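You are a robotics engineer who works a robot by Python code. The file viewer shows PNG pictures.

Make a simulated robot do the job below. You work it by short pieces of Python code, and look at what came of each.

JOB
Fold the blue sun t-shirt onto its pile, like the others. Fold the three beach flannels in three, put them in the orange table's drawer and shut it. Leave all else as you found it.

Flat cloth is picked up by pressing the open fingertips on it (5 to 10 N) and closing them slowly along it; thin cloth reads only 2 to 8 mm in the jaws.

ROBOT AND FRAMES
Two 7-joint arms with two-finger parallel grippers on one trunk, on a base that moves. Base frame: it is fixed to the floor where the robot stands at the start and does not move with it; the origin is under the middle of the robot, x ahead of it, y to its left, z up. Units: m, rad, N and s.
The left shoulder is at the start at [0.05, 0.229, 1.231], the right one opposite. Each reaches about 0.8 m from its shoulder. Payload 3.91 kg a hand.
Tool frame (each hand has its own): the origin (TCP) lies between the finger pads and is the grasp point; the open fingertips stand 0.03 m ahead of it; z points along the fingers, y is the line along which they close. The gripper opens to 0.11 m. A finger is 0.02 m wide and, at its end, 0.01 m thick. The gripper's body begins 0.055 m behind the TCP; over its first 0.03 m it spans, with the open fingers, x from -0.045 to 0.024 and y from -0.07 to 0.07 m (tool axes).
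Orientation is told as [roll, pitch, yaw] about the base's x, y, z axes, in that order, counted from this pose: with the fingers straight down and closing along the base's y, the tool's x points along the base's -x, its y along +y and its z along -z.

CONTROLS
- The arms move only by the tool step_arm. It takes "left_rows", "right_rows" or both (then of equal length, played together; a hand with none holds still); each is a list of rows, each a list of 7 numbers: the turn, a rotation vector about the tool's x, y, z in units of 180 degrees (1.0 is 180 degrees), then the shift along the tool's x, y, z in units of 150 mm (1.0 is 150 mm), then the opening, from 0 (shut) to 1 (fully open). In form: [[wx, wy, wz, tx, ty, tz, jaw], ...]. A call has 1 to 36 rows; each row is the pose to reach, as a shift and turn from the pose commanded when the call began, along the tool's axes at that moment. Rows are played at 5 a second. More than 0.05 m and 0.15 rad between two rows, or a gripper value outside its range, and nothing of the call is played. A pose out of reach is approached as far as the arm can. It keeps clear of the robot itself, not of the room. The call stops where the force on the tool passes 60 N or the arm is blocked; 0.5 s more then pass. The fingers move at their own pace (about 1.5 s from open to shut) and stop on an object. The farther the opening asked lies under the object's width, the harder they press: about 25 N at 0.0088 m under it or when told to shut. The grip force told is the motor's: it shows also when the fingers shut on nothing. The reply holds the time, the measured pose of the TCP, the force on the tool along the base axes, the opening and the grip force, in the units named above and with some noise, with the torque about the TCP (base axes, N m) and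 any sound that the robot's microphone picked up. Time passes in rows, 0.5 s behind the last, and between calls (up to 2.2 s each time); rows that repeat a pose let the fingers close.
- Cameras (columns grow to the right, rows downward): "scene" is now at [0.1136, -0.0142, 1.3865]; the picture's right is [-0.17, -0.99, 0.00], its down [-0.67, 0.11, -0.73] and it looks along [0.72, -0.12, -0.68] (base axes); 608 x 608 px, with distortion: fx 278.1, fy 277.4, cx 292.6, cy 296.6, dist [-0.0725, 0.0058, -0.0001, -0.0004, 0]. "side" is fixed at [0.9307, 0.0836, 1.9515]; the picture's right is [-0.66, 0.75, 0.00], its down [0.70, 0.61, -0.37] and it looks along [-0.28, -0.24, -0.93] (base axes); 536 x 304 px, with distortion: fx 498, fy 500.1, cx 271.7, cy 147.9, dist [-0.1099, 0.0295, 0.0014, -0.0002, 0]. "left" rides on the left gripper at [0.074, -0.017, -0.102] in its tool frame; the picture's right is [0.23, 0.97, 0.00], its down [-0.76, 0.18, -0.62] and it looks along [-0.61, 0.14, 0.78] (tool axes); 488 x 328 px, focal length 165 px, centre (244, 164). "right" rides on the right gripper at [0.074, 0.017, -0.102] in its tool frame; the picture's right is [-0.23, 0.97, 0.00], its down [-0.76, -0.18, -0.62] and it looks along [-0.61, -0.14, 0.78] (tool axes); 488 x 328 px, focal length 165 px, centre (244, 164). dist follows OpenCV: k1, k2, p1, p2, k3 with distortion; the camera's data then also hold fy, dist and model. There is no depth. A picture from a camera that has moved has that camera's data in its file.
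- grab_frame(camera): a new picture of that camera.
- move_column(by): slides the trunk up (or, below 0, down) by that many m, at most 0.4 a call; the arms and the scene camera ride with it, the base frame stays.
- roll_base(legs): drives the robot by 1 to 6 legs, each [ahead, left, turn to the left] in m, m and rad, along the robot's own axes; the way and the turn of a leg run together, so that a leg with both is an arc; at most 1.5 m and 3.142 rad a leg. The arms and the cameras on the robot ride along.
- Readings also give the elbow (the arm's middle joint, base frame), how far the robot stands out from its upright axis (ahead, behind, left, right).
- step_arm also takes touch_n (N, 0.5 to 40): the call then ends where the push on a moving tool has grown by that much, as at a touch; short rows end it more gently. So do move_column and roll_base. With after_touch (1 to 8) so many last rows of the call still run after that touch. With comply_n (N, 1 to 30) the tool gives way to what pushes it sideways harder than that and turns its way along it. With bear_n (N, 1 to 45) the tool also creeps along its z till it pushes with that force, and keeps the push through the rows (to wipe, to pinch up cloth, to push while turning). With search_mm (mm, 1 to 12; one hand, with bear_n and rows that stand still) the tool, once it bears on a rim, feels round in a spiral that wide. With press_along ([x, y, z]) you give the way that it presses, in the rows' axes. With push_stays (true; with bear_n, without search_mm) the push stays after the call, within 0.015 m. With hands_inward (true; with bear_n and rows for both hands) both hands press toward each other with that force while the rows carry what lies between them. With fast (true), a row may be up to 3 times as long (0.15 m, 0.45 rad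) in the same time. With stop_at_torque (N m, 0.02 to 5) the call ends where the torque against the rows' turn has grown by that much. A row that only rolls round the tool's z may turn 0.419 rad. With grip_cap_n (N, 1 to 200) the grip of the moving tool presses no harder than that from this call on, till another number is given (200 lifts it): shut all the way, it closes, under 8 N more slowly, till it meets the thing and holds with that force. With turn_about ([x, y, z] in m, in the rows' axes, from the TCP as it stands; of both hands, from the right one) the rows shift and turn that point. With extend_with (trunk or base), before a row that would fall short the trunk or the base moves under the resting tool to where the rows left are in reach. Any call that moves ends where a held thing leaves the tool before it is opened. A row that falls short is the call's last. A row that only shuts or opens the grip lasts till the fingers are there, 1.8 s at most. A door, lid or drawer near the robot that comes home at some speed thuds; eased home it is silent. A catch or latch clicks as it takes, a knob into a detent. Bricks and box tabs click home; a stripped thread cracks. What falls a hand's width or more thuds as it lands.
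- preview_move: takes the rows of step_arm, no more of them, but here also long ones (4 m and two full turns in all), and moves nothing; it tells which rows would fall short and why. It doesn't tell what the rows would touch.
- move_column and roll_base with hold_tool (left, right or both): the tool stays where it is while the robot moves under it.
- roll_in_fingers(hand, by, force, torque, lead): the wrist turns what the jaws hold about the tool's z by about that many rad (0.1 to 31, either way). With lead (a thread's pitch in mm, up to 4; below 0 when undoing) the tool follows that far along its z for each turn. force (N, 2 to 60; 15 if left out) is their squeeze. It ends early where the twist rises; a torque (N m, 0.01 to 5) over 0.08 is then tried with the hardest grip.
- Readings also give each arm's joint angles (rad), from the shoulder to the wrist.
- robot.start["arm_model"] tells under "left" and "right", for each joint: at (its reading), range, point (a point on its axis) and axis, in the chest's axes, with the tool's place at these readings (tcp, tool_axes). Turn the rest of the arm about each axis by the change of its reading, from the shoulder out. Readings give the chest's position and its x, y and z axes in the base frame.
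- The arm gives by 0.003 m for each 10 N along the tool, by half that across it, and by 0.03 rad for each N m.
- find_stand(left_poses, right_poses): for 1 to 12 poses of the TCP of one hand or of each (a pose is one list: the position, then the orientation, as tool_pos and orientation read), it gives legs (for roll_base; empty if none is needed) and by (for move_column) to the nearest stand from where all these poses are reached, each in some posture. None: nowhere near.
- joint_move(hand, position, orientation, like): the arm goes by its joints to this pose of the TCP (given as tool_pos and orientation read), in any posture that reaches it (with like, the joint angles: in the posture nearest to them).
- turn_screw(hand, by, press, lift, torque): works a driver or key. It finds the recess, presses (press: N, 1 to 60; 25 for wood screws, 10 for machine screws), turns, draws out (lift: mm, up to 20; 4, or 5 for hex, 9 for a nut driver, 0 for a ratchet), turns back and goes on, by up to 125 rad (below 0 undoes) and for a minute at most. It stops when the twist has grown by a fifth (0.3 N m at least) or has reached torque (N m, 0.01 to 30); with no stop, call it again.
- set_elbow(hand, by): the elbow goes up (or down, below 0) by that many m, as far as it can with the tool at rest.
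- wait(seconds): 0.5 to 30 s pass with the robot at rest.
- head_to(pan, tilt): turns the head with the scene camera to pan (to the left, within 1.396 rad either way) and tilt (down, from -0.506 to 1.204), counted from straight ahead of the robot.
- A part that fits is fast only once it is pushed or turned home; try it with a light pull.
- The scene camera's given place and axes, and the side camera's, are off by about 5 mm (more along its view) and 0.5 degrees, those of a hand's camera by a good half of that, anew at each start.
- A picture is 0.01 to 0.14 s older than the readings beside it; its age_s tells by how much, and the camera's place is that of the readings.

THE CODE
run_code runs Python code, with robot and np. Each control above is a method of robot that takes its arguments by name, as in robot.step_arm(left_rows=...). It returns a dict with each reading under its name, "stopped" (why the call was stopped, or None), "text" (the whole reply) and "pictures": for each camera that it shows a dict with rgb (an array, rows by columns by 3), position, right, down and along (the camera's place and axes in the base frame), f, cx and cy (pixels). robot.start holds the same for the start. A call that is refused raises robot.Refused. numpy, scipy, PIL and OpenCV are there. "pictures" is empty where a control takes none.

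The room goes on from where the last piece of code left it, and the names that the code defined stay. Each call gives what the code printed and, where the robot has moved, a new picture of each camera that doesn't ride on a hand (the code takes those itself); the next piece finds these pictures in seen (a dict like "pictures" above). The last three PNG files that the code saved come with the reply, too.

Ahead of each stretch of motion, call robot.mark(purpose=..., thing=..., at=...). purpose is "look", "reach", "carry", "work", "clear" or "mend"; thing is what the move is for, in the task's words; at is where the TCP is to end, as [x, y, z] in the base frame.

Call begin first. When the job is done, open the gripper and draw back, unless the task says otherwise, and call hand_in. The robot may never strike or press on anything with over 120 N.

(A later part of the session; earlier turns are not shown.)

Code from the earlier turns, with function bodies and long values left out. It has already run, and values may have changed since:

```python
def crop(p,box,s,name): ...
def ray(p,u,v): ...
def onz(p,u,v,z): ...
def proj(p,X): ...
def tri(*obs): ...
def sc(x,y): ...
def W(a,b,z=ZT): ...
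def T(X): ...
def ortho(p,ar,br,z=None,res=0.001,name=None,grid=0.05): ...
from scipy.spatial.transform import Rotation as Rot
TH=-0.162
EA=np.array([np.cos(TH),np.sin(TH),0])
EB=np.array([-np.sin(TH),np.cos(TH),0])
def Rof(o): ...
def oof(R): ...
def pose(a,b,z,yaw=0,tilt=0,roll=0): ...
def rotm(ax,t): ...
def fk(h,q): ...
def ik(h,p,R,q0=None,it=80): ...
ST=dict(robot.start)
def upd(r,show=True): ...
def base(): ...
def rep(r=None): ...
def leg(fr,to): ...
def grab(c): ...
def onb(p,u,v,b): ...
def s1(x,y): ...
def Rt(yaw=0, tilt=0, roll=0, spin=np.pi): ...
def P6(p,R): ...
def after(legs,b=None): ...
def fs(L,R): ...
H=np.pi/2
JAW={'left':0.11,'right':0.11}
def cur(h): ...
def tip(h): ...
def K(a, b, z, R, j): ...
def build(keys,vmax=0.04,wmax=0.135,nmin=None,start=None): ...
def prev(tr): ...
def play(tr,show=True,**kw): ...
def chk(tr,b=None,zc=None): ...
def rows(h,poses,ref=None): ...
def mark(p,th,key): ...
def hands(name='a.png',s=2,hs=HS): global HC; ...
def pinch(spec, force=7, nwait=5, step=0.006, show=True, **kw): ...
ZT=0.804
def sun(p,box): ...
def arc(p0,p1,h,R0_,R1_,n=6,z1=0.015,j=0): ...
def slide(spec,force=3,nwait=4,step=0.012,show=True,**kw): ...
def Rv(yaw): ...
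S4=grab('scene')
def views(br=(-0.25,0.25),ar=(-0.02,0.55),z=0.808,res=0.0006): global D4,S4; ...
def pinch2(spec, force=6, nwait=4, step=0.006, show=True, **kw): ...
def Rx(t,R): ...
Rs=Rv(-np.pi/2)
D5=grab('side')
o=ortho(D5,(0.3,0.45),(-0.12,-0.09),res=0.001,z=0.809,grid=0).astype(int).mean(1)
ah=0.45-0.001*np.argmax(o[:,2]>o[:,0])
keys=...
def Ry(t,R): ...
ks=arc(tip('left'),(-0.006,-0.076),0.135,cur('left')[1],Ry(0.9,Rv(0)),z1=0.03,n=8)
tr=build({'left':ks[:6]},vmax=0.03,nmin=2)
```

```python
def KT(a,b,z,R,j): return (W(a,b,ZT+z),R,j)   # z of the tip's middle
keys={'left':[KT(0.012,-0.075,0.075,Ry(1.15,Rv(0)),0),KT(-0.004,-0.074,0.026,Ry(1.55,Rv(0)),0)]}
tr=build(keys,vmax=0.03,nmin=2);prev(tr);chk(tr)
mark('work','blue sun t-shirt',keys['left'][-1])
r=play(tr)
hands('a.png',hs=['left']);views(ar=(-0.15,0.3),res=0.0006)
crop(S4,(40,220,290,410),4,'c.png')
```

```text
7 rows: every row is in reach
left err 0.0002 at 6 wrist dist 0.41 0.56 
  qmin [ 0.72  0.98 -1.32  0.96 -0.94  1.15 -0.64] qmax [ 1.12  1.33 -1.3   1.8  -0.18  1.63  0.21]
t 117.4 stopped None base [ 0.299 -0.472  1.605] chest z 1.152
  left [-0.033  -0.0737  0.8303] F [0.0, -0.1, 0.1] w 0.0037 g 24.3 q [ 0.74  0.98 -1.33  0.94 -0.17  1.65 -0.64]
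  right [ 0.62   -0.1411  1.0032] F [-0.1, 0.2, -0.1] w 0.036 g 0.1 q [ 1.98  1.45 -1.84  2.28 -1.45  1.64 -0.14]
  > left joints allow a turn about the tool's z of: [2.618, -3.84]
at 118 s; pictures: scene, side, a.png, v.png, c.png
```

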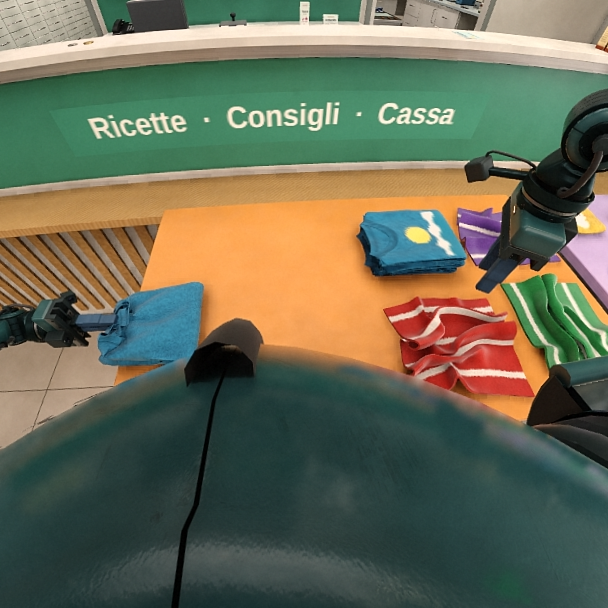

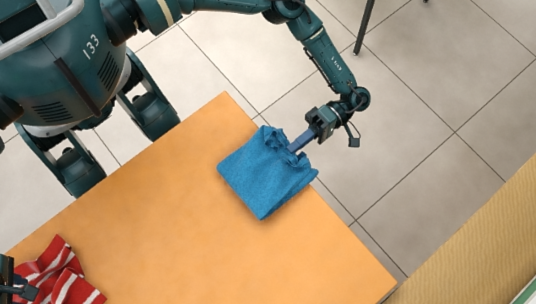

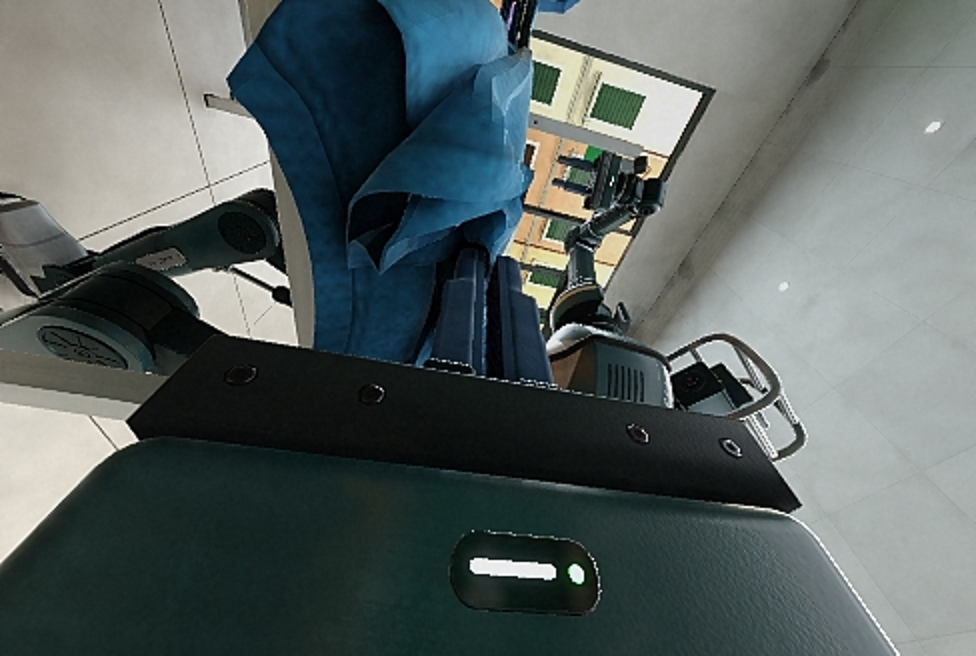

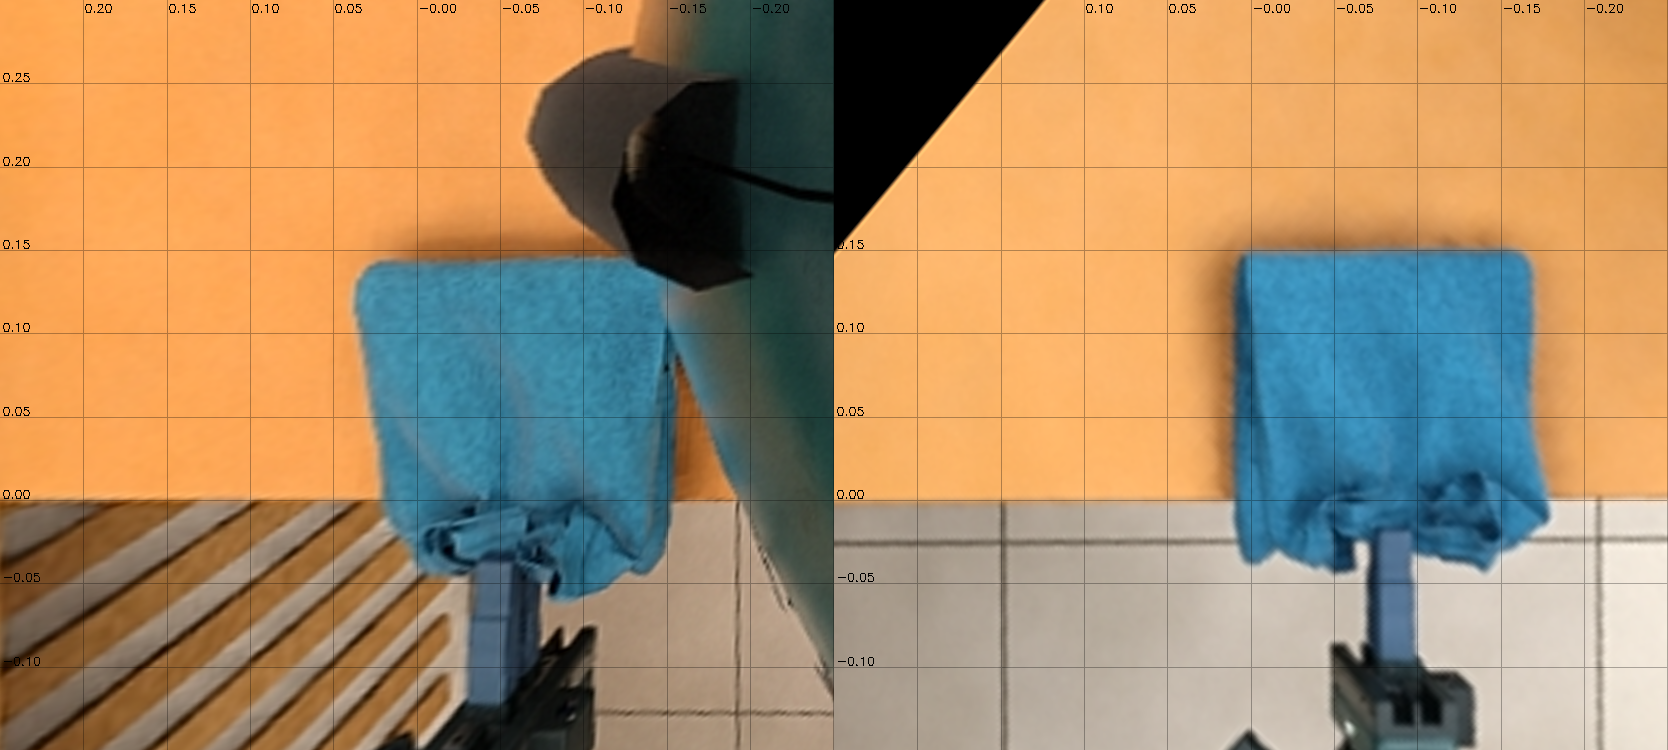

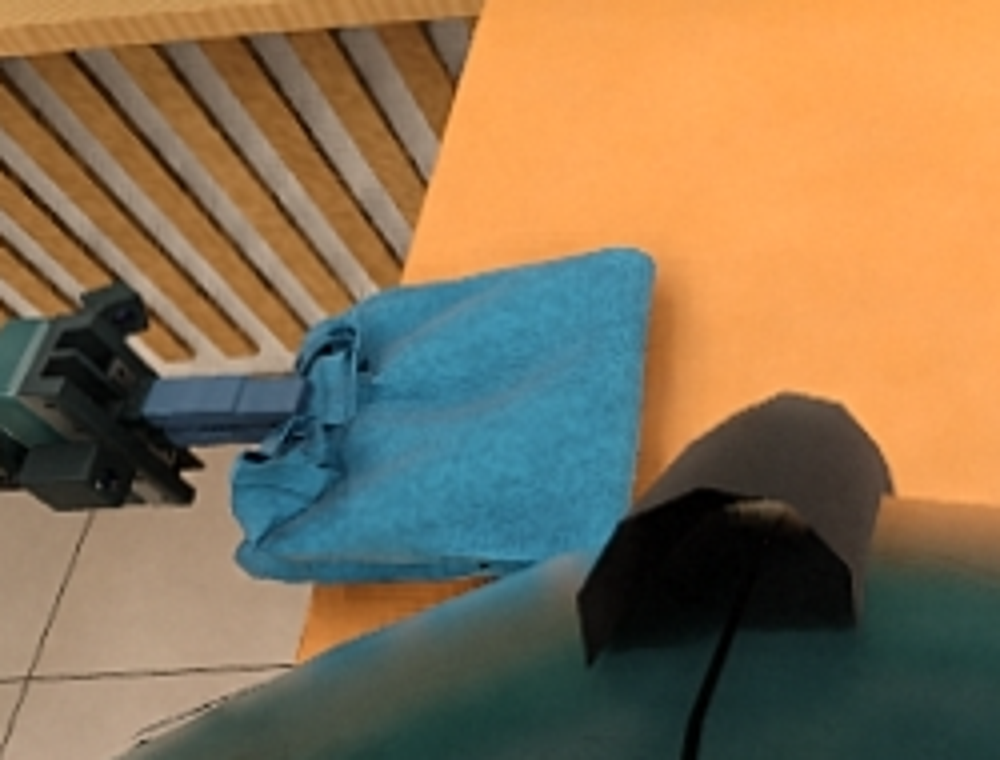

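```python
Rh=Ry(1.55,Rv(0))
keys={'left':[KT(-0.006,-0.074,0.032,Rh,0.022),KT(-0.04,-0.074,0.026,Rh,0.028),KT(-0.075,-0.074,0.012,Rh,0.06),KT(-0.075,-0.074,0.002,Rh,0.11)]}
tr=build(keys,vmax=0.02,nmin=[3,3,2,3]);prev(tr);chk(tr)
mark('clear','blue sun t-shirt',keys['left'][-1])
r=play(tr)
hands('a.png',hs=['left']);views(ar=(-0.15,0.3),res=0.0006)
crop(S4,(40,220,290,410),4,'c.png')
```

```text
11 rows: left hand would fall short: row 10, 11 (row 10: joint 6 at its end (1 is at the shoulder); short by 0.005 m and 0.0 rad; the last pose is in reach with the trunk moved by -0.1 m; with extend_with the robot looks for a place from which the rows are in reach)
left err 0.0133 at 10 wrist dist 0.557 0.613 
  qmin [ 0.73  0.88 -1.63  0.55 -0.19  1.62 -0.78] qmax [ 0.86  1.   -1.33  0.98  0.    1.89 -0.63]
t 120.0 stopped None base [ 0.299 -0.472  1.605] chest z 1.1504
  left [-0.1041 -0.0752  0.8141] F [0.0, -0.2, 0.1] w 0.0932 g 0.0 q [ 0.84  0.8  -1.61  0.36 -0.01  2.02 -0.76]
  right [ 0.6199 -0.1411  1.0032] F [-0.3, 0.1, -0.2] w 0.036 g 0.2 q [ 1.99  1.45 -1.84  2.28 -1.44  1.65 -0.14]
  > left hand out of reach, approached as far as the arm can: row 10 (row 10: joint 6 at its end (1 is at the shoulder); short by 0.005 m and 0.0 rad) | left joints allow a turn about the tool's z of: [2.269, -3.84]
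at 120 s; pictures: scene, side, a.png, v.png, c.png
```

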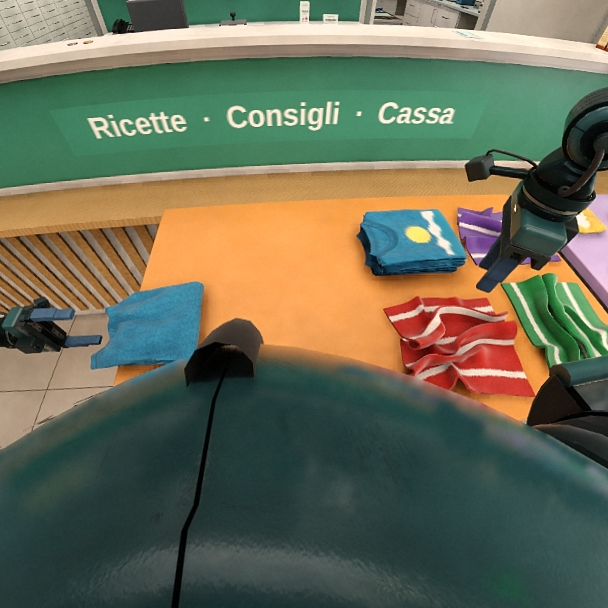

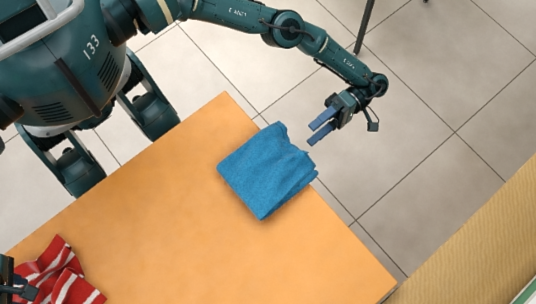

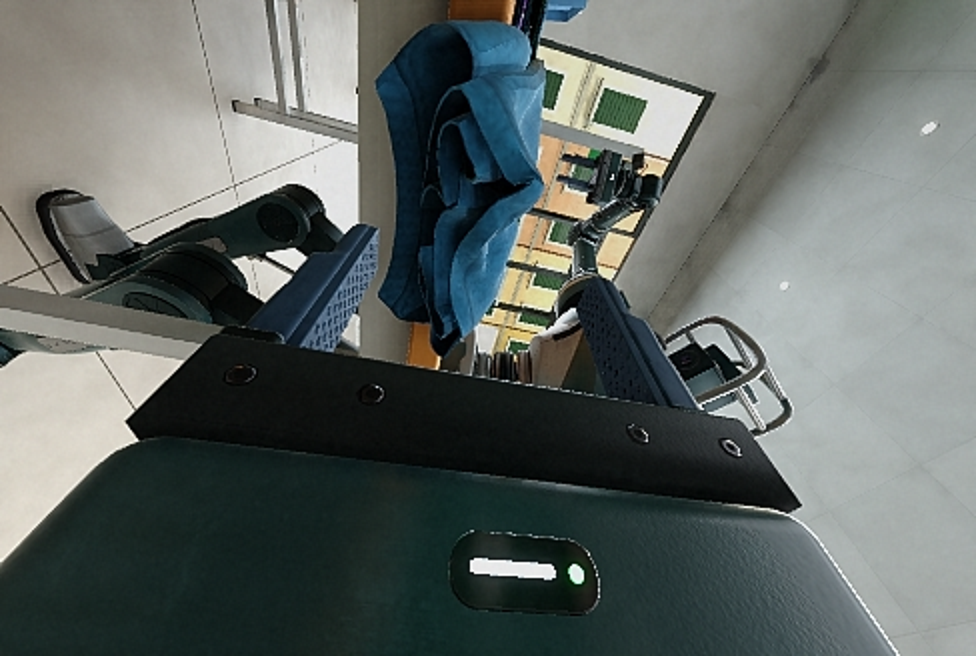

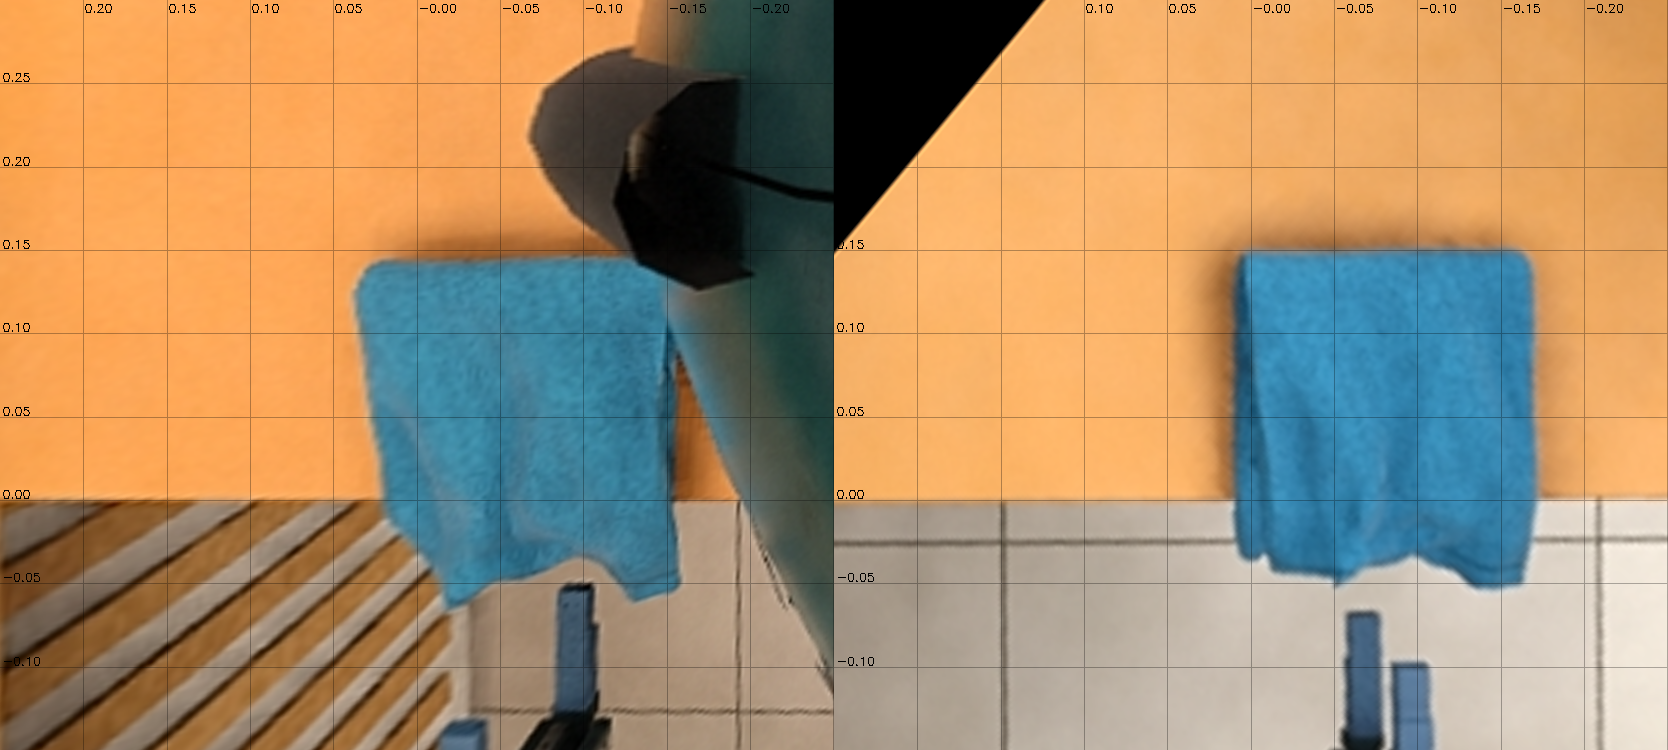

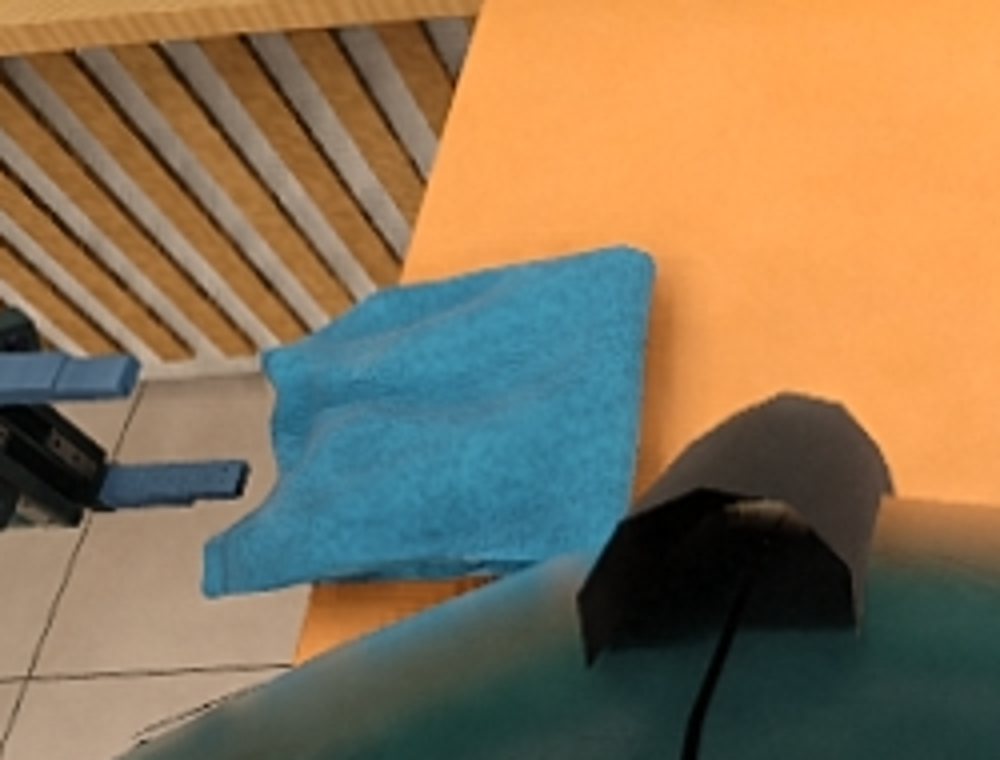

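```python
JAW['left']=ST['left_width']
def ona(p,u,v,a):
    o,r=ray(p,u,v);to=T(o);return T(o+r*(a-to[0])/(r@EA))
C=HC['left']
for uv in [(378,88),(395,150),(396,200),(393,240),(378,290)]:
    print(uv,[ (ona(C,uv[0]/2,uv[1]/2,a)-[0,0,ZT]).round(3) for a in(-0.015,-0.03)])
print('table top edge',ona(C,515/2,10/2,0)-[0,0,ZT],ona(C,450/2,10/2,0)-[0,0,ZT],ona(C,410/2,345/2,0)-[0,0,ZT])
print('hem',[ (ona(C,u/2,v/2,-0.04)-[0,0,ZT]).round(3) for u,v in[(542,190),(470,225),(445,290),(450,90)]])
crop(C,(160,0,320,190),5.5,'a.png');print(tip('left')-[0,0,ZT])
```

```text
(378, 88) [array([-0.015, -0.021, -0.059]), array([-0.03 , -0.019, -0.054])]
(395, 150) [array([-0.015, -0.045, -0.049]), array([-0.03 , -0.042, -0.046])]
(396, 200) [array([-0.015, -0.071, -0.047]), array([-0.03 , -0.066, -0.044])]
(393, 240) [array([-0.015, -0.096, -0.048]), array([-0.03 , -0.088, -0.044])]
(378, 290) [array([-0.015, -0.135, -0.056]), array([-0.03 , -0.124, -0.052])]
table top edge [-1.19401649e-17  2.09670778e-02 -2.78986960e-03] [ 2.16190259e-17  1.43786103e-02 -3.14775333e-02] [ 3.89678714e-17 -1.93299336e-01 -3.23059125e-02]
hem [array([-0.04 , -0.041,  0.027]), array([-0.04 , -0.066, -0.004]), array([-0.04 , -0.108, -0.01 ]), array([-0.04 , -0.012, -0.023])]
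[-0.07413781 -0.07517048  0.0093262 ]
at 120 s; pictures: a.png
```

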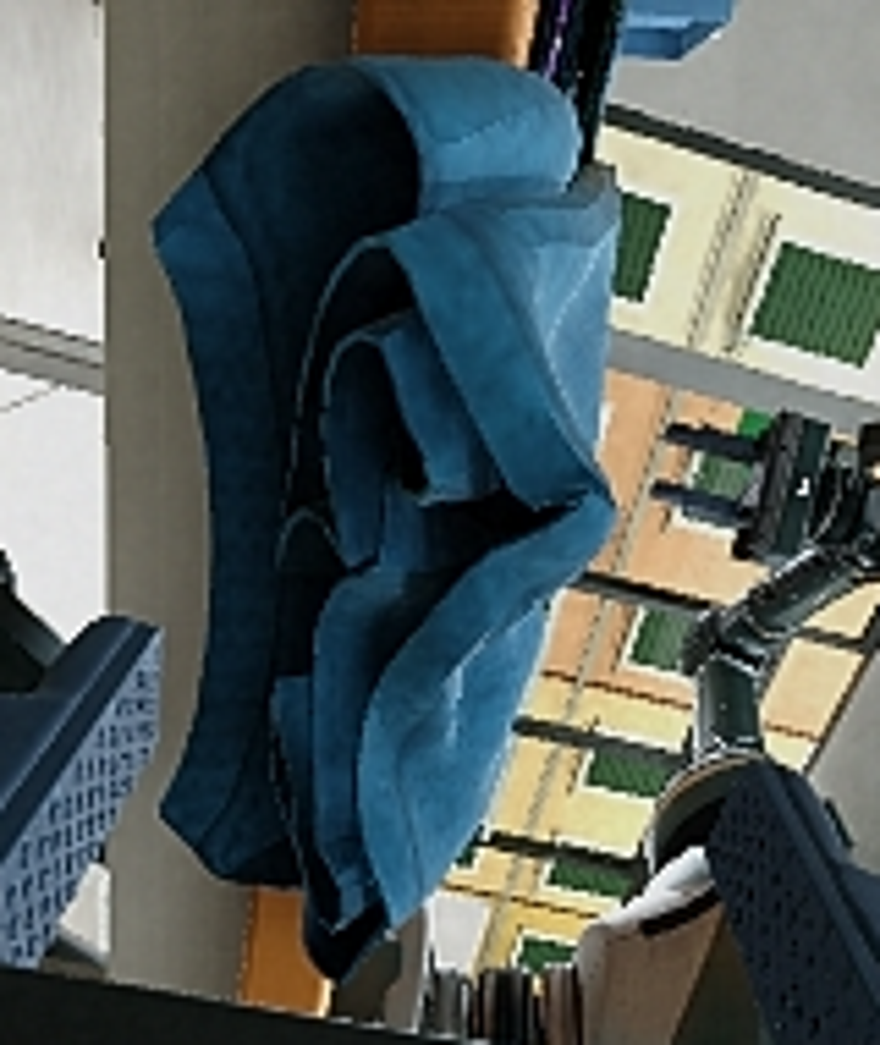

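```python
def KL(a,zpad,j,b=-0.074,R=None): return KT(a,b,zpad+j/2,Rh if R is None else R,j)  # lower pad at zpad
keys={'left':[KL(-0.05,-0.053,0.11),KL(-0.02,-0.056,0.11),KL(0.008,-0.056,0.11)]}
tr=build(keys,vmax=0.015,nmin=2);prev(tr)
mark('reach','blue sun t-shirt',keys['left'][-1])
r=play(tr,touch_n=6)
hands('a.png',hs=['left'],s=2.5);print(tip('left')-[0,0,ZT])
```

```text
7 rows: every row is in reach
t 124.0 stopped None base [ 0.299 -0.472  1.605] chest z 1.1504
  left [-0.021  -0.0735  0.8033] F [-0.3, 0.0, 0.0] w 0.1102 g 0.2 q [ 0.83  0.93 -1.59  0.88 -0.03  1.62 -0.76]
  right [ 0.6199 -0.1411  1.0031] F [-0.1, 0.2, -0.2] w 0.036 g 0.0 q [ 1.99  1.45 -1.84  2.28 -1.44  1.65 -0.14]
  > left joints allow a turn about the tool's z of: [2.443, -4.014]
[ 0.00897174 -0.07347137 -0.0014738 ]
at 124 s; pictures: scene, side, a.png
```

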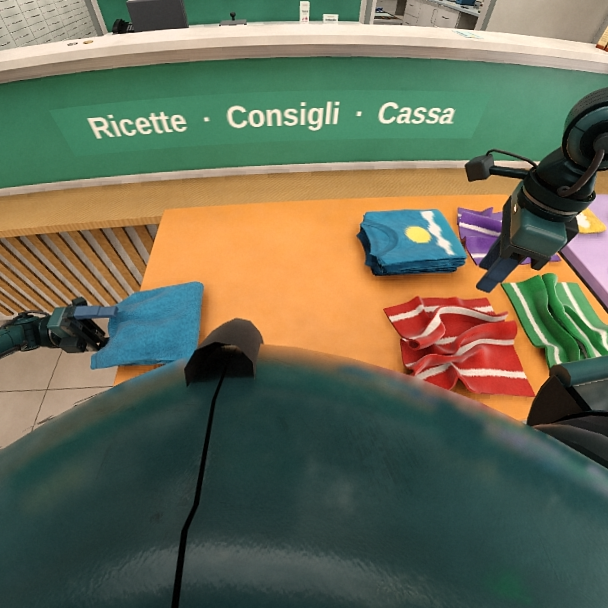

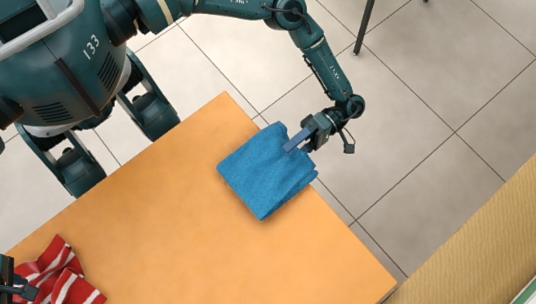

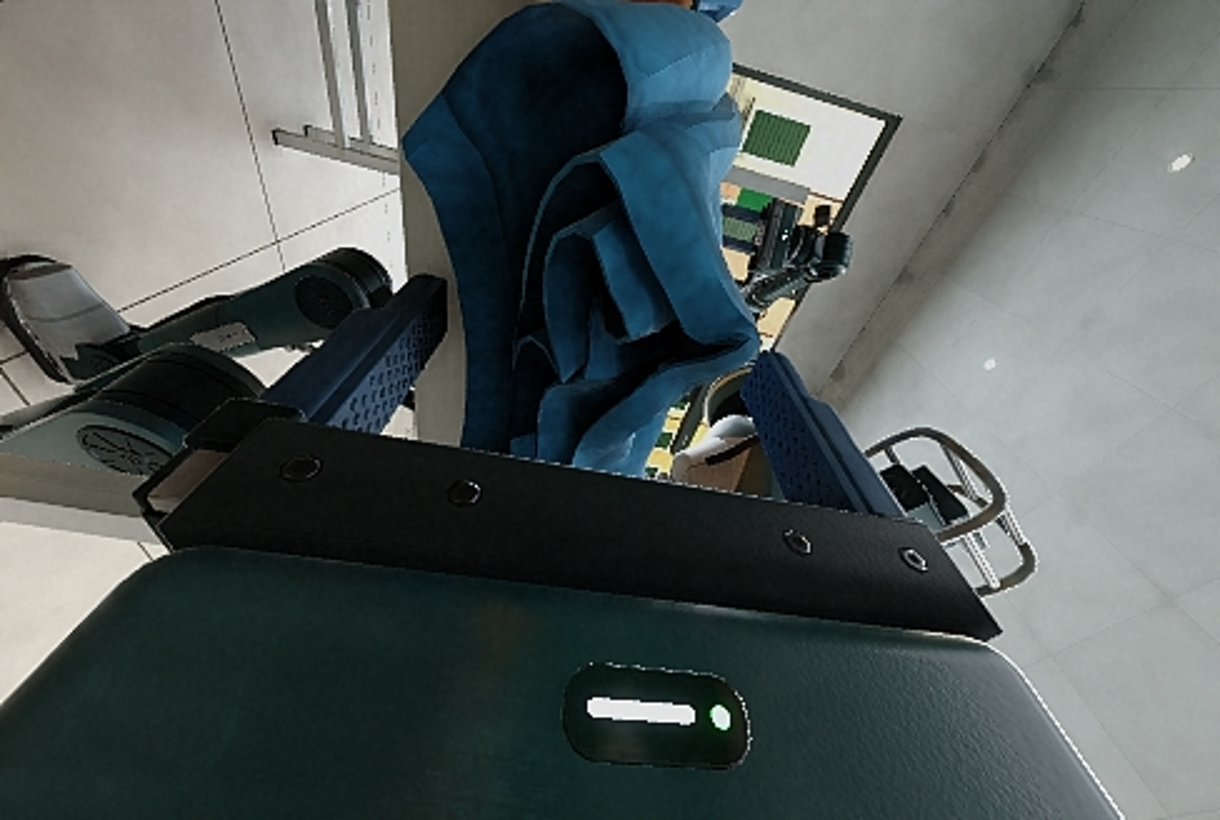

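```python
C2=HC['left']
X,e=tri((C,376/2,88/2),(C2,403/2.5,146/2.5));print('collar tip',T(X)-[0,0,ZT],e)
X,e=tri((C,(160+608/5.5),505/5.5),(C2,757/2.5,335/2.5));print('hem peak',T(X)-[0,0,ZT],e)
for uv in [(440,230),(457,290),(466,350),(463,420)]:
    print(uv,[ (ona(C2,uv[0]/2.5,uv[1]/2.5,a)-[0,0,ZT]).round(3) for a in(0.0,-0.01,-0.02)])
```

```text
collar tip [-0.02219723 -0.01975523 -0.0578    ] [0.0006, 0.0006]
hem peak [-0.03212184 -0.03900808  0.0272    ] [0.0009, 0.0009]
(440, 230) [array([-0.   , -0.042, -0.059]), array([-0.01 , -0.039, -0.055]), array([-0.02 , -0.035, -0.052])]
(457, 290) [array([-0.   , -0.06 , -0.054]), array([-0.01 , -0.055, -0.051]), array([-0.02 , -0.05 , -0.048])]
(466, 350) [array([ 0.   , -0.081, -0.051]), array([-0.01 , -0.074, -0.048]), array([-0.02 , -0.068, -0.045])]
(463, 420) [array([ 0.   , -0.113, -0.052]), array([-0.01 , -0.104, -0.049]), array([-0.02 , -0.095, -0.046])]
at 124 s; pictures: none, as the robot has not moved
```

```python
keys={'left':[KL(0.007,-0.046,0.10),KL(-0.007,-0.037,0.09),KL(-0.016,-0.025,0.075),KL(-0.015,-0.012,0.06),KL(-0.004,-0.004,0.048)]}
tr=build(keys,vmax=0.015,nmin=2)
mark('reach','blue sun t-shirt',KL(-0.004,-0.004,0.008))
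r=play(tr)
hands('b.png',hs=['left'],s=2.5)
```

```text
t 126.4 stopped None base [ 0.299 -0.472  1.605] chest z 1.1518
  left [-0.0343 -0.0741  0.8248] F [-0.2, -0.1, -0.1] w 0.0479 g 0.1 q [ 0.87  0.98 -1.61  0.92 -0.01  1.64 -0.73]
  right [ 0.6198 -0.1411  1.0031] F [-0.2, 0.2, 0.1] w 0.036 g 0.1 q [ 1.98  1.45 -1.85  2.28 -1.45  1.64 -0.14]
  > left joints allow a turn about the tool's z of: [2.443, -4.014]
at 126 s; pictures: scene, side, b.png
```

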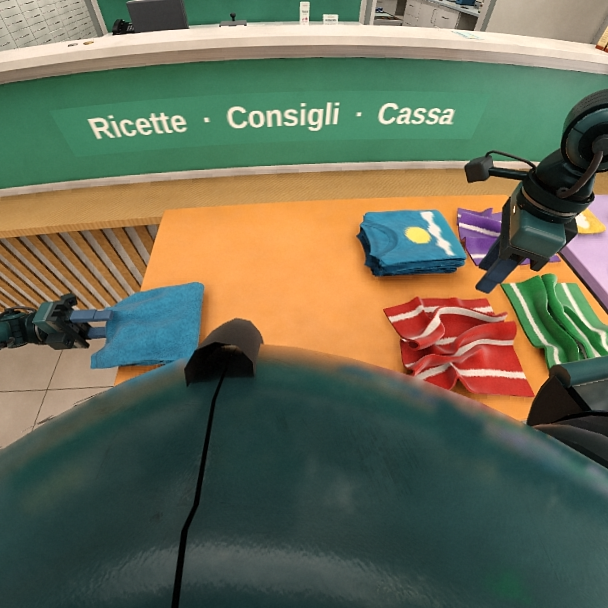

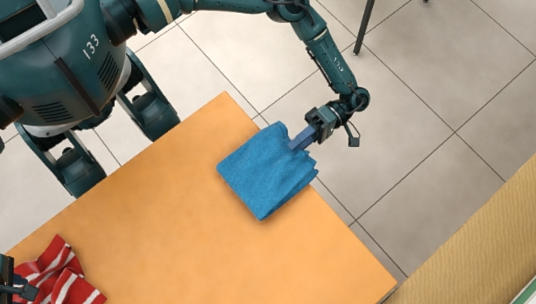

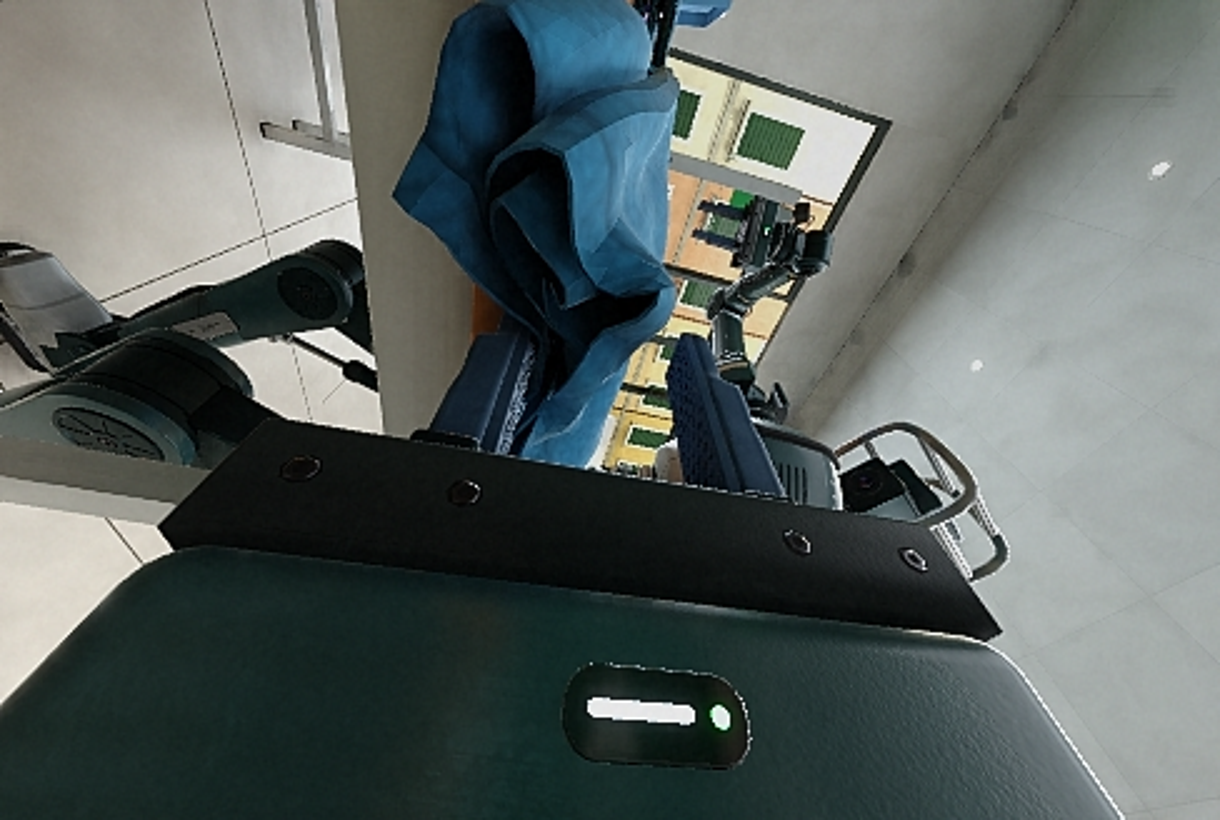

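```python
tr=build({'left':[KL(-0.003,-0.003,0.01),KT(-0.003,-0.074,0.002,Rh,0)]},vmax=0.015,nmin=[5,2])
r=play(tr)
hands('b.png',hs=['left'],s=2)
Rc_=Rv(np.pi)
def lay(tend=1.2):
    return [KT(0.69,0.095,0.23,Ry(0.75,Rc_),0),KT(0.655,0.095,0.165,Ry(0.95,Rc_),0),KT(0.60,0.095,0.11,Ry((0.95+tend)/2,Rc_),0),KT(0.572,0.095,0.074,Ry(tend,Rc_),0)]
def feas(h,keys,b,zc,q0):
    C=W(b[0],b[1],zc);Rc=Rot.from_euler('z',b[2]+TH).as_matrix();q=np.array(q0,float);out=[]
    for p,R,j in keys:
        q,e=ik(h,Rc.T@(p-0.03*R[:,2]-C),Rc.T@R,q,it=150);el=T(C+Rc@fk(h,q)[2][3]);out.append((e,q,el))
    return out
for hd in [1.6,1.35]:
  for a0 in [0.42,0.48,0.54,0.6]:
    for zc in [1.15,1.08,1.0]:
        o=feas('left',lay(1.15),(a0,-0.475,hd),zc,[1.6,0.1,-1.6,0.9,-1.5,1.0,-2.4])
        print(hd,a0,zc,[round(x[0],3) for x in o],o[-1][1].round(2),o[-1][2].round(2))
print(fs([P6(k[0]-0.03*k[1][:,2],k[1]) for k in lay(1.15)],None))
```

```text
t 132.8 stopped None base [ 0.299 -0.472  1.605] chest z 1.1518
  left [-0.033  -0.0743  0.8067] F [-0.5, 0.1, 0.4] w 0.0071 g 5.3 q [ 0.83  0.92 -1.6   0.83 -0.01  1.67 -0.76]
  right [ 0.6199 -0.1411  1.0031] F [0.0, 0.1, -0.2] w 0.036 g 0.1 q [ 1.98  1.45 -1.85  2.28 -1.45  1.64 -0.14]
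  > left joints allow a turn about the tool's z of: [2.443, -4.014]
1.6 0.42 1.15 [np.float64(0.058), np.float64(0.0), np.float64(0.0), np.float64(0.0)] [ 1.08 -0.03 -1.12  0.71 -1.1   0.96 -2.96] [ 0.21 -0.15  1.01]
1.6 0.42 1.08 [np.float64(0.066), np.float64(0.0), np.float64(0.0), np.float64(0.0)] [ 1.32  0.08 -1.49  0.89 -0.71  0.82 -2.88] [ 0.18 -0.13  1.01]
1.6 0.42 1.0 [np.float64(0.078), np.float64(0.0), np.float64(0.0), np.float64(0.0)] [ 1.52  0.12 -1.6   0.97 -0.56  0.81 -2.79] [ 0.16 -0.12  0.98]
1.6 0.48 1.15 [np.float64(0.0), np.float64(0.0), np.float64(0.0), np.float64(0.0)] [ 1.07  0.15 -1.17  0.87 -1.02  0.97 -2.97] [ 0.21 -0.16  1.01]
1.6 0.48 1.08 [np.float64(0.007), np.float64(0.0), np.float64(0.0), np.float64(0.0)] [ 1.28  0.24 -1.42  1.02 -0.77  0.87 -2.87] [ 0.19 -0.14  1.  ]
1.6 0.48 1.0 [np.float64(0.028), np.float64(0.0), np.float64(0.0), np.float64(0.0)] [ 1.45  0.28 -1.45  1.1  -0.72  0.89 -2.74] [ 0.17 -0.13  0.96]
1.6 0.54 1.15 [np.float64(0.0), np.float64(0.0), np.float64(0.0), np.float64(0.0)] [ 0.95  0.23 -0.9   0.95 -1.23  1.14 -2.93] [ 0.25 -0.18  0.98]
1.6 0.54 1.08 [np.float64(0.0), np.float64(0.0), np.float64(0.0), np.float64(0.0)] [ 1.15  0.36 -1.16  1.09 -0.98  1.03 -2.82] [ 0.21 -0.16  0.97]
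1.6 0.54 1.0 [np.float64(0.0), np.float64(0.0), np.float64(0.0), np.float64(0.0)] [ 1.28  0.38 -1.15  1.17 -0.98  1.06 -2.66] [ 0.2  -0.15  0.92]
1.6 0.6 1.15 [np.float64(0.0), np.float64(0.0), np.float64(0.0), np.float64(0.0)] [ 0.85  0.26 -0.61  0.98 -1.42  1.33 -2.95] [ 0.29 -0.2   0.96]
1.6 0.6 1.08 [np.float64(0.0), np.float64(0.0), np.float64(0.0), np.float64(0.0)] [ 1.14  0.48 -1.15  1.12 -0.92  1.1  -2.89] [ 0.24 -0.17  0.97]
1.6 0.6 1.0 [np.float64(0.0), np.float64(0.0), np.float64(0.0), np.float64(0.0)] [ 1.27  0.51 -1.13  1.19 -0.92  1.14 -2.73] [ 0.23 -0.17  0.93]
1.35 0.42 1.15 [np.float64(0.0), np.float64(0.0), np.float64(0.0), np.float64(0.0)] [ 1.01  0.43 -1.18  1.17 -1.06  0.75 -2.78] [ 0.15 -0.11  1.  ]
1.35 0.42 1.08 [np.float64(0.0), np.float64(0.0), np.float64(0.0), np.float64(0.0)] [ 1.13  0.49 -1.2   1.29 -1.09  0.76 -2.59] [ 0.14 -0.1   0.97]
1.35 0.42 1.0 [np.float64(0.0), np.float64(0.0), np.float64(0.0), np.float64(0.0)] [ 1.28  0.52 -1.2   1.36 -1.1   0.81 -2.42] [ 0.13 -0.08  0.93]
1.35 0.48 1.15 [np.float64(0.0), np.float64(0.0), np.float64(0.0), np.float64(0.0)] [ 0.97  0.58 -1.15  1.27 -0.99  0.79 -2.84] [ 0.17 -0.12  1.01]
1.35 0.48 1.08 [np.float64(0.0), np.float64(0.0), np.float64(0.0), np.float64(0.0)] [ 1.1   0.64 -1.17  1.38 -1.02  0.8  -2.66] [ 0.15 -0.11  0.97]
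1.35 0.48 1.0 [np.float64(0.0), np.float64(0.0), np.float64(0.0), np.float64(0.0)] [ 1.25  0.67 -1.17  1.45 -1.03  0.86 -2.48] [ 0.15 -0.1   0.93]
1.35 0.54 1.15 [np.float64(0.0), np.float64(0.0), np.float64(0.0), np.float64(0.0)] [ 0.94  0.72 -1.14  1.32 -0.89  0.85 -2.93] [ 0.18 -0.14  1.01]
1.35 0.54 1.08 [np.float64(0.0), np.float64(0.0), np.float64(0.0), np.float64(0.0)] [ 1.07  0.79 -1.15  1.43 -0.92  0.86 -2.75] [ 0.17 -0.13  0.98]
1.35 0.54 1.0 [np.float64(0.0), np.float64(0.0), np.float64(0.0), np.float64(0.0)] [ 1.22  0.82 -1.14  1.5  -0.93  0.92 -2.57] [ 0.16 -0.12  0.93]
1.35 0.6 1.15 [np.float64(0.0), np.float64(0.0), np.float64(0.0), np.float64(0.0)] [ 0.78  0.79 -0.88  1.33 -0.98  1.01 -2.94] [ 0.22 -0.16  1.  ]
1.35 0.6 1.08 [np.float64(0.0), np.float64(0.0), np.float64(0.0), np.float64(0.0)] [ 1.05  0.92 -1.14  1.44 -0.8   0.94 -2.86] [ 0.2  -0.15  0.99]
1.35 0.6 1.0 [np.float64(0.0), np.float64(0.0), np.float64(0.0), np.float64(0.0)] [ 1.2   0.96 -1.13  1.51 -0.82  0.99 -2.69] [ 0.19 -0.14  0.94]
(array([ 0.377, -0.544,  0.558]), 0.0)
at 133 s; pictures: scene, side, b.png
```

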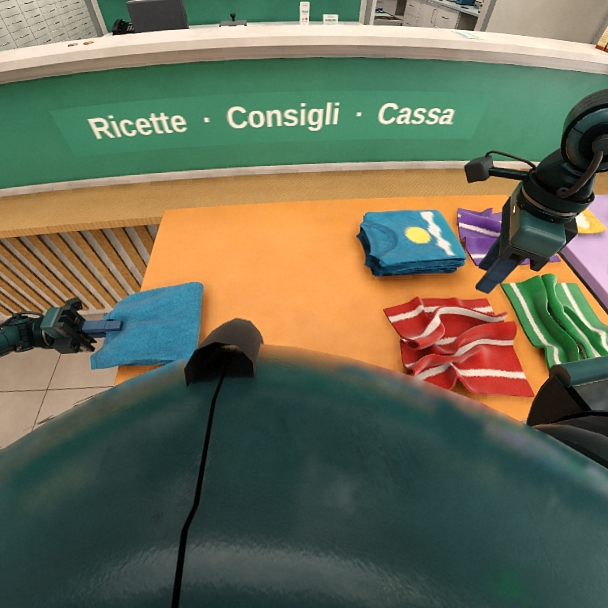

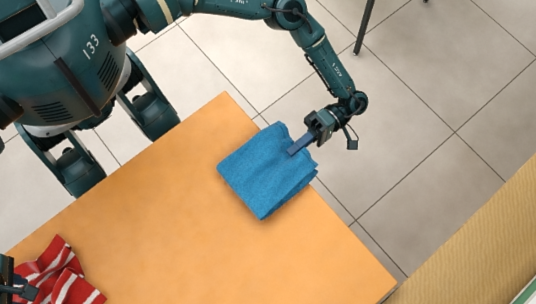

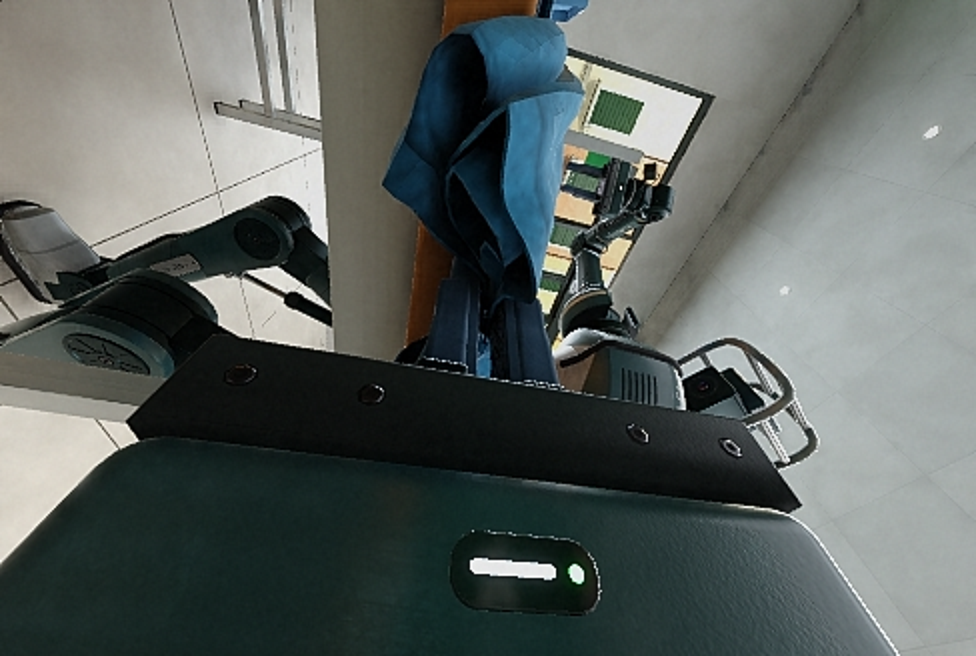

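```python
keys={'left':[KT(-0.001,-0.074,0.03,Ry(1.42,Rv(0)),0),KT(0.025,-0.074,0.09,Ry(1.0,Rv(0)),0),KT(0.08,-0.074,0.15,Ry(0.5,Rv(0)),0),KT(0.15,-0.07,0.21,Ry(0.12,Rv(-0.1)),0),KT(0.18,-0.06,0.255,Rv(-0.45),0)]}
tr=build(keys,vmax=0.03,nmin=2);prev(tr)
robot.mark(purpose='carry',thing='blue sun t-shirt',at=[float(x) for x in W(0.545,0.095,0.89)])
r=play(tr)
hands('a.png')
```

```text
17 rows: every row is in reach
t 136.7 stopped None base [ 0.299 -0.472  1.605] chest z 1.1507
  left [ 0.1804 -0.0609  1.089 ] F [-0.4, -0.1, -0.9] w 0.0065 g 3.4 q [ 1.96  0.58 -1.64  1.82 -1.22  1.64  0.75]
  right [ 0.6197 -0.1409  1.0032] F [0.0, 0.2, -0.3] w 0.036 g 0.1 q [ 1.99  1.45 -1.84  2.28 -1.44  1.65 -0.14]
  > left joints allow a turn about the tool's z of: [3.84, -2.618]
at 137 s; pictures: scene, side, a.png
```

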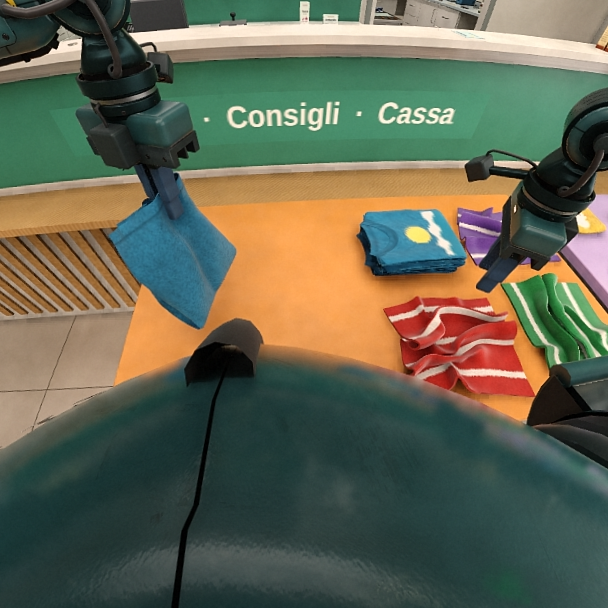

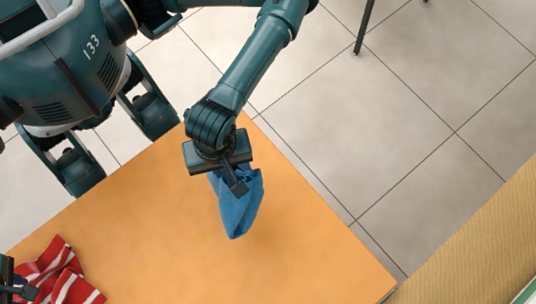

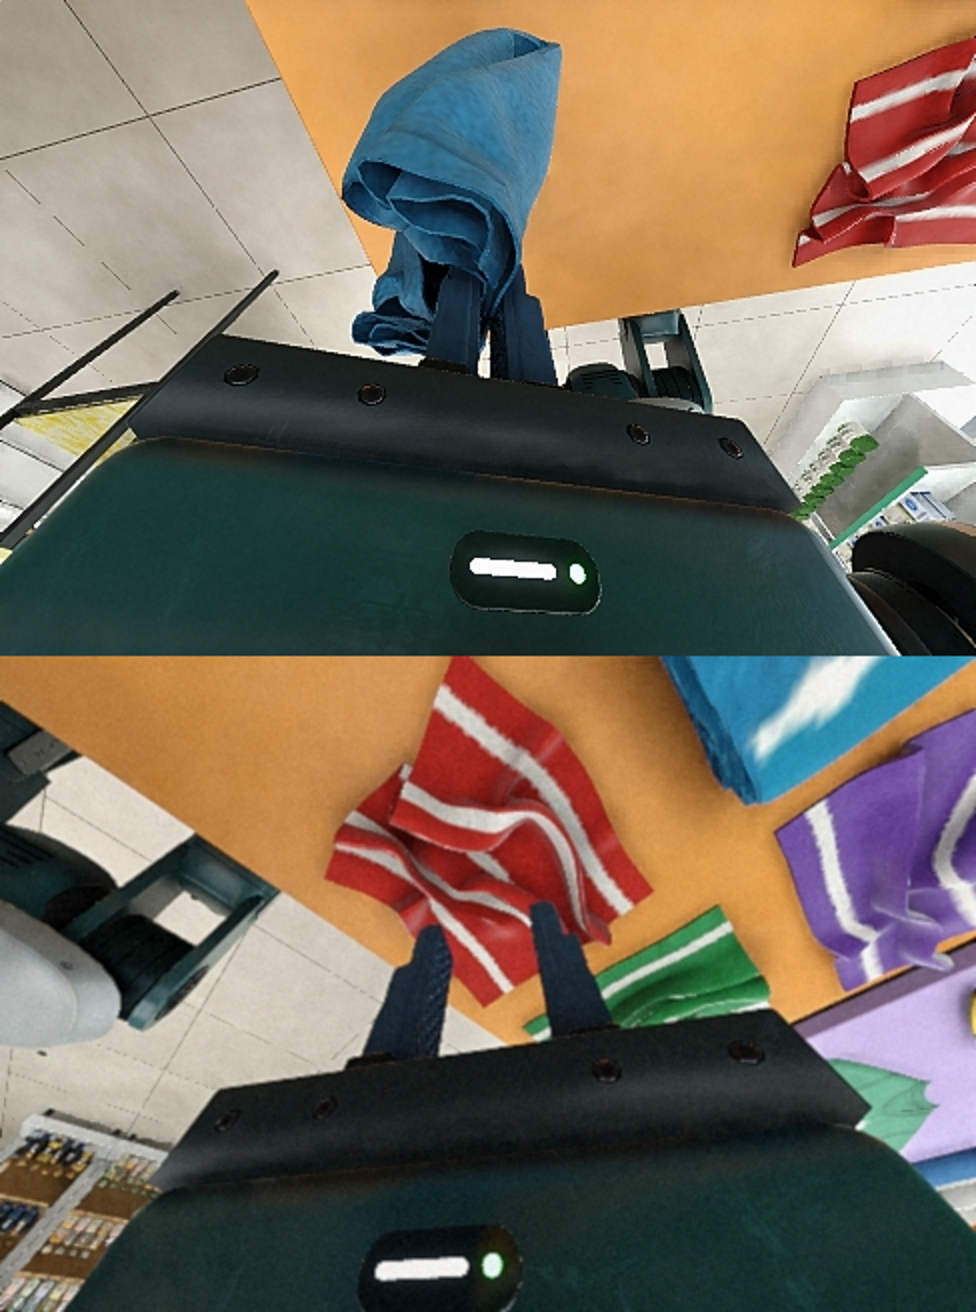

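```python
r=upd(robot.roll_base(legs=[leg(base(),(0.42,-0.497,1.32))]))
print(tip('left'),oof(cur('left')[1])[2]-TH-H-np.pi)
y0=(oof(cur('left')[1])[2]-TH-H-np.pi+np.pi)%(2*np.pi)-np.pi;print(y0)
keysA={'left':[KT(0.5,0.0,0.275,Rv((y0-np.pi)/2),0),KT(0.63,0.08,0.265,Ry(0.3,Rv(-np.pi+0.25)),0),KT(0.675,0.095,0.235,Ry(0.7,Rv(np.pi)),0)]}
k2={'left':keysA['left']+lay(1.25)[1:]}
t2=build(k2,vmax=0.03);prev(t2);chk(t2)
```

```text
t 140.7 stopped None base [ 0.424 -0.498  1.312] chest z 1.1507
  left [ 0.4263 -0.0699  1.0886] F [0.2, 0.3, -0.7] w 0.0065 g 3.8 q [ 1.96  0.58 -1.64  1.82 -1.22  1.64  0.76]
  right [ 0.8241 -0.2726  1.0028] F [0.1, -0.1, -0.3] w 0.036 g 0.1 q [ 1.98  1.45 -1.84  2.28 -1.44  1.64 -0.14]
[ 0.42615024 -0.06982027  1.05860025] -7.022388980384689
-0.739203673205103
29 rows: every row is in reach
left err 0.0001 at 15 wrist dist 0.414 0.6 
  qmin [ 0.9  -0.12 -1.62  0.51 -1.4   0.83 -2.94] qmax [ 1.95  0.57 -0.96  1.79 -1.05  1.75  0.61]
at 141 s; pictures: scene, side
```

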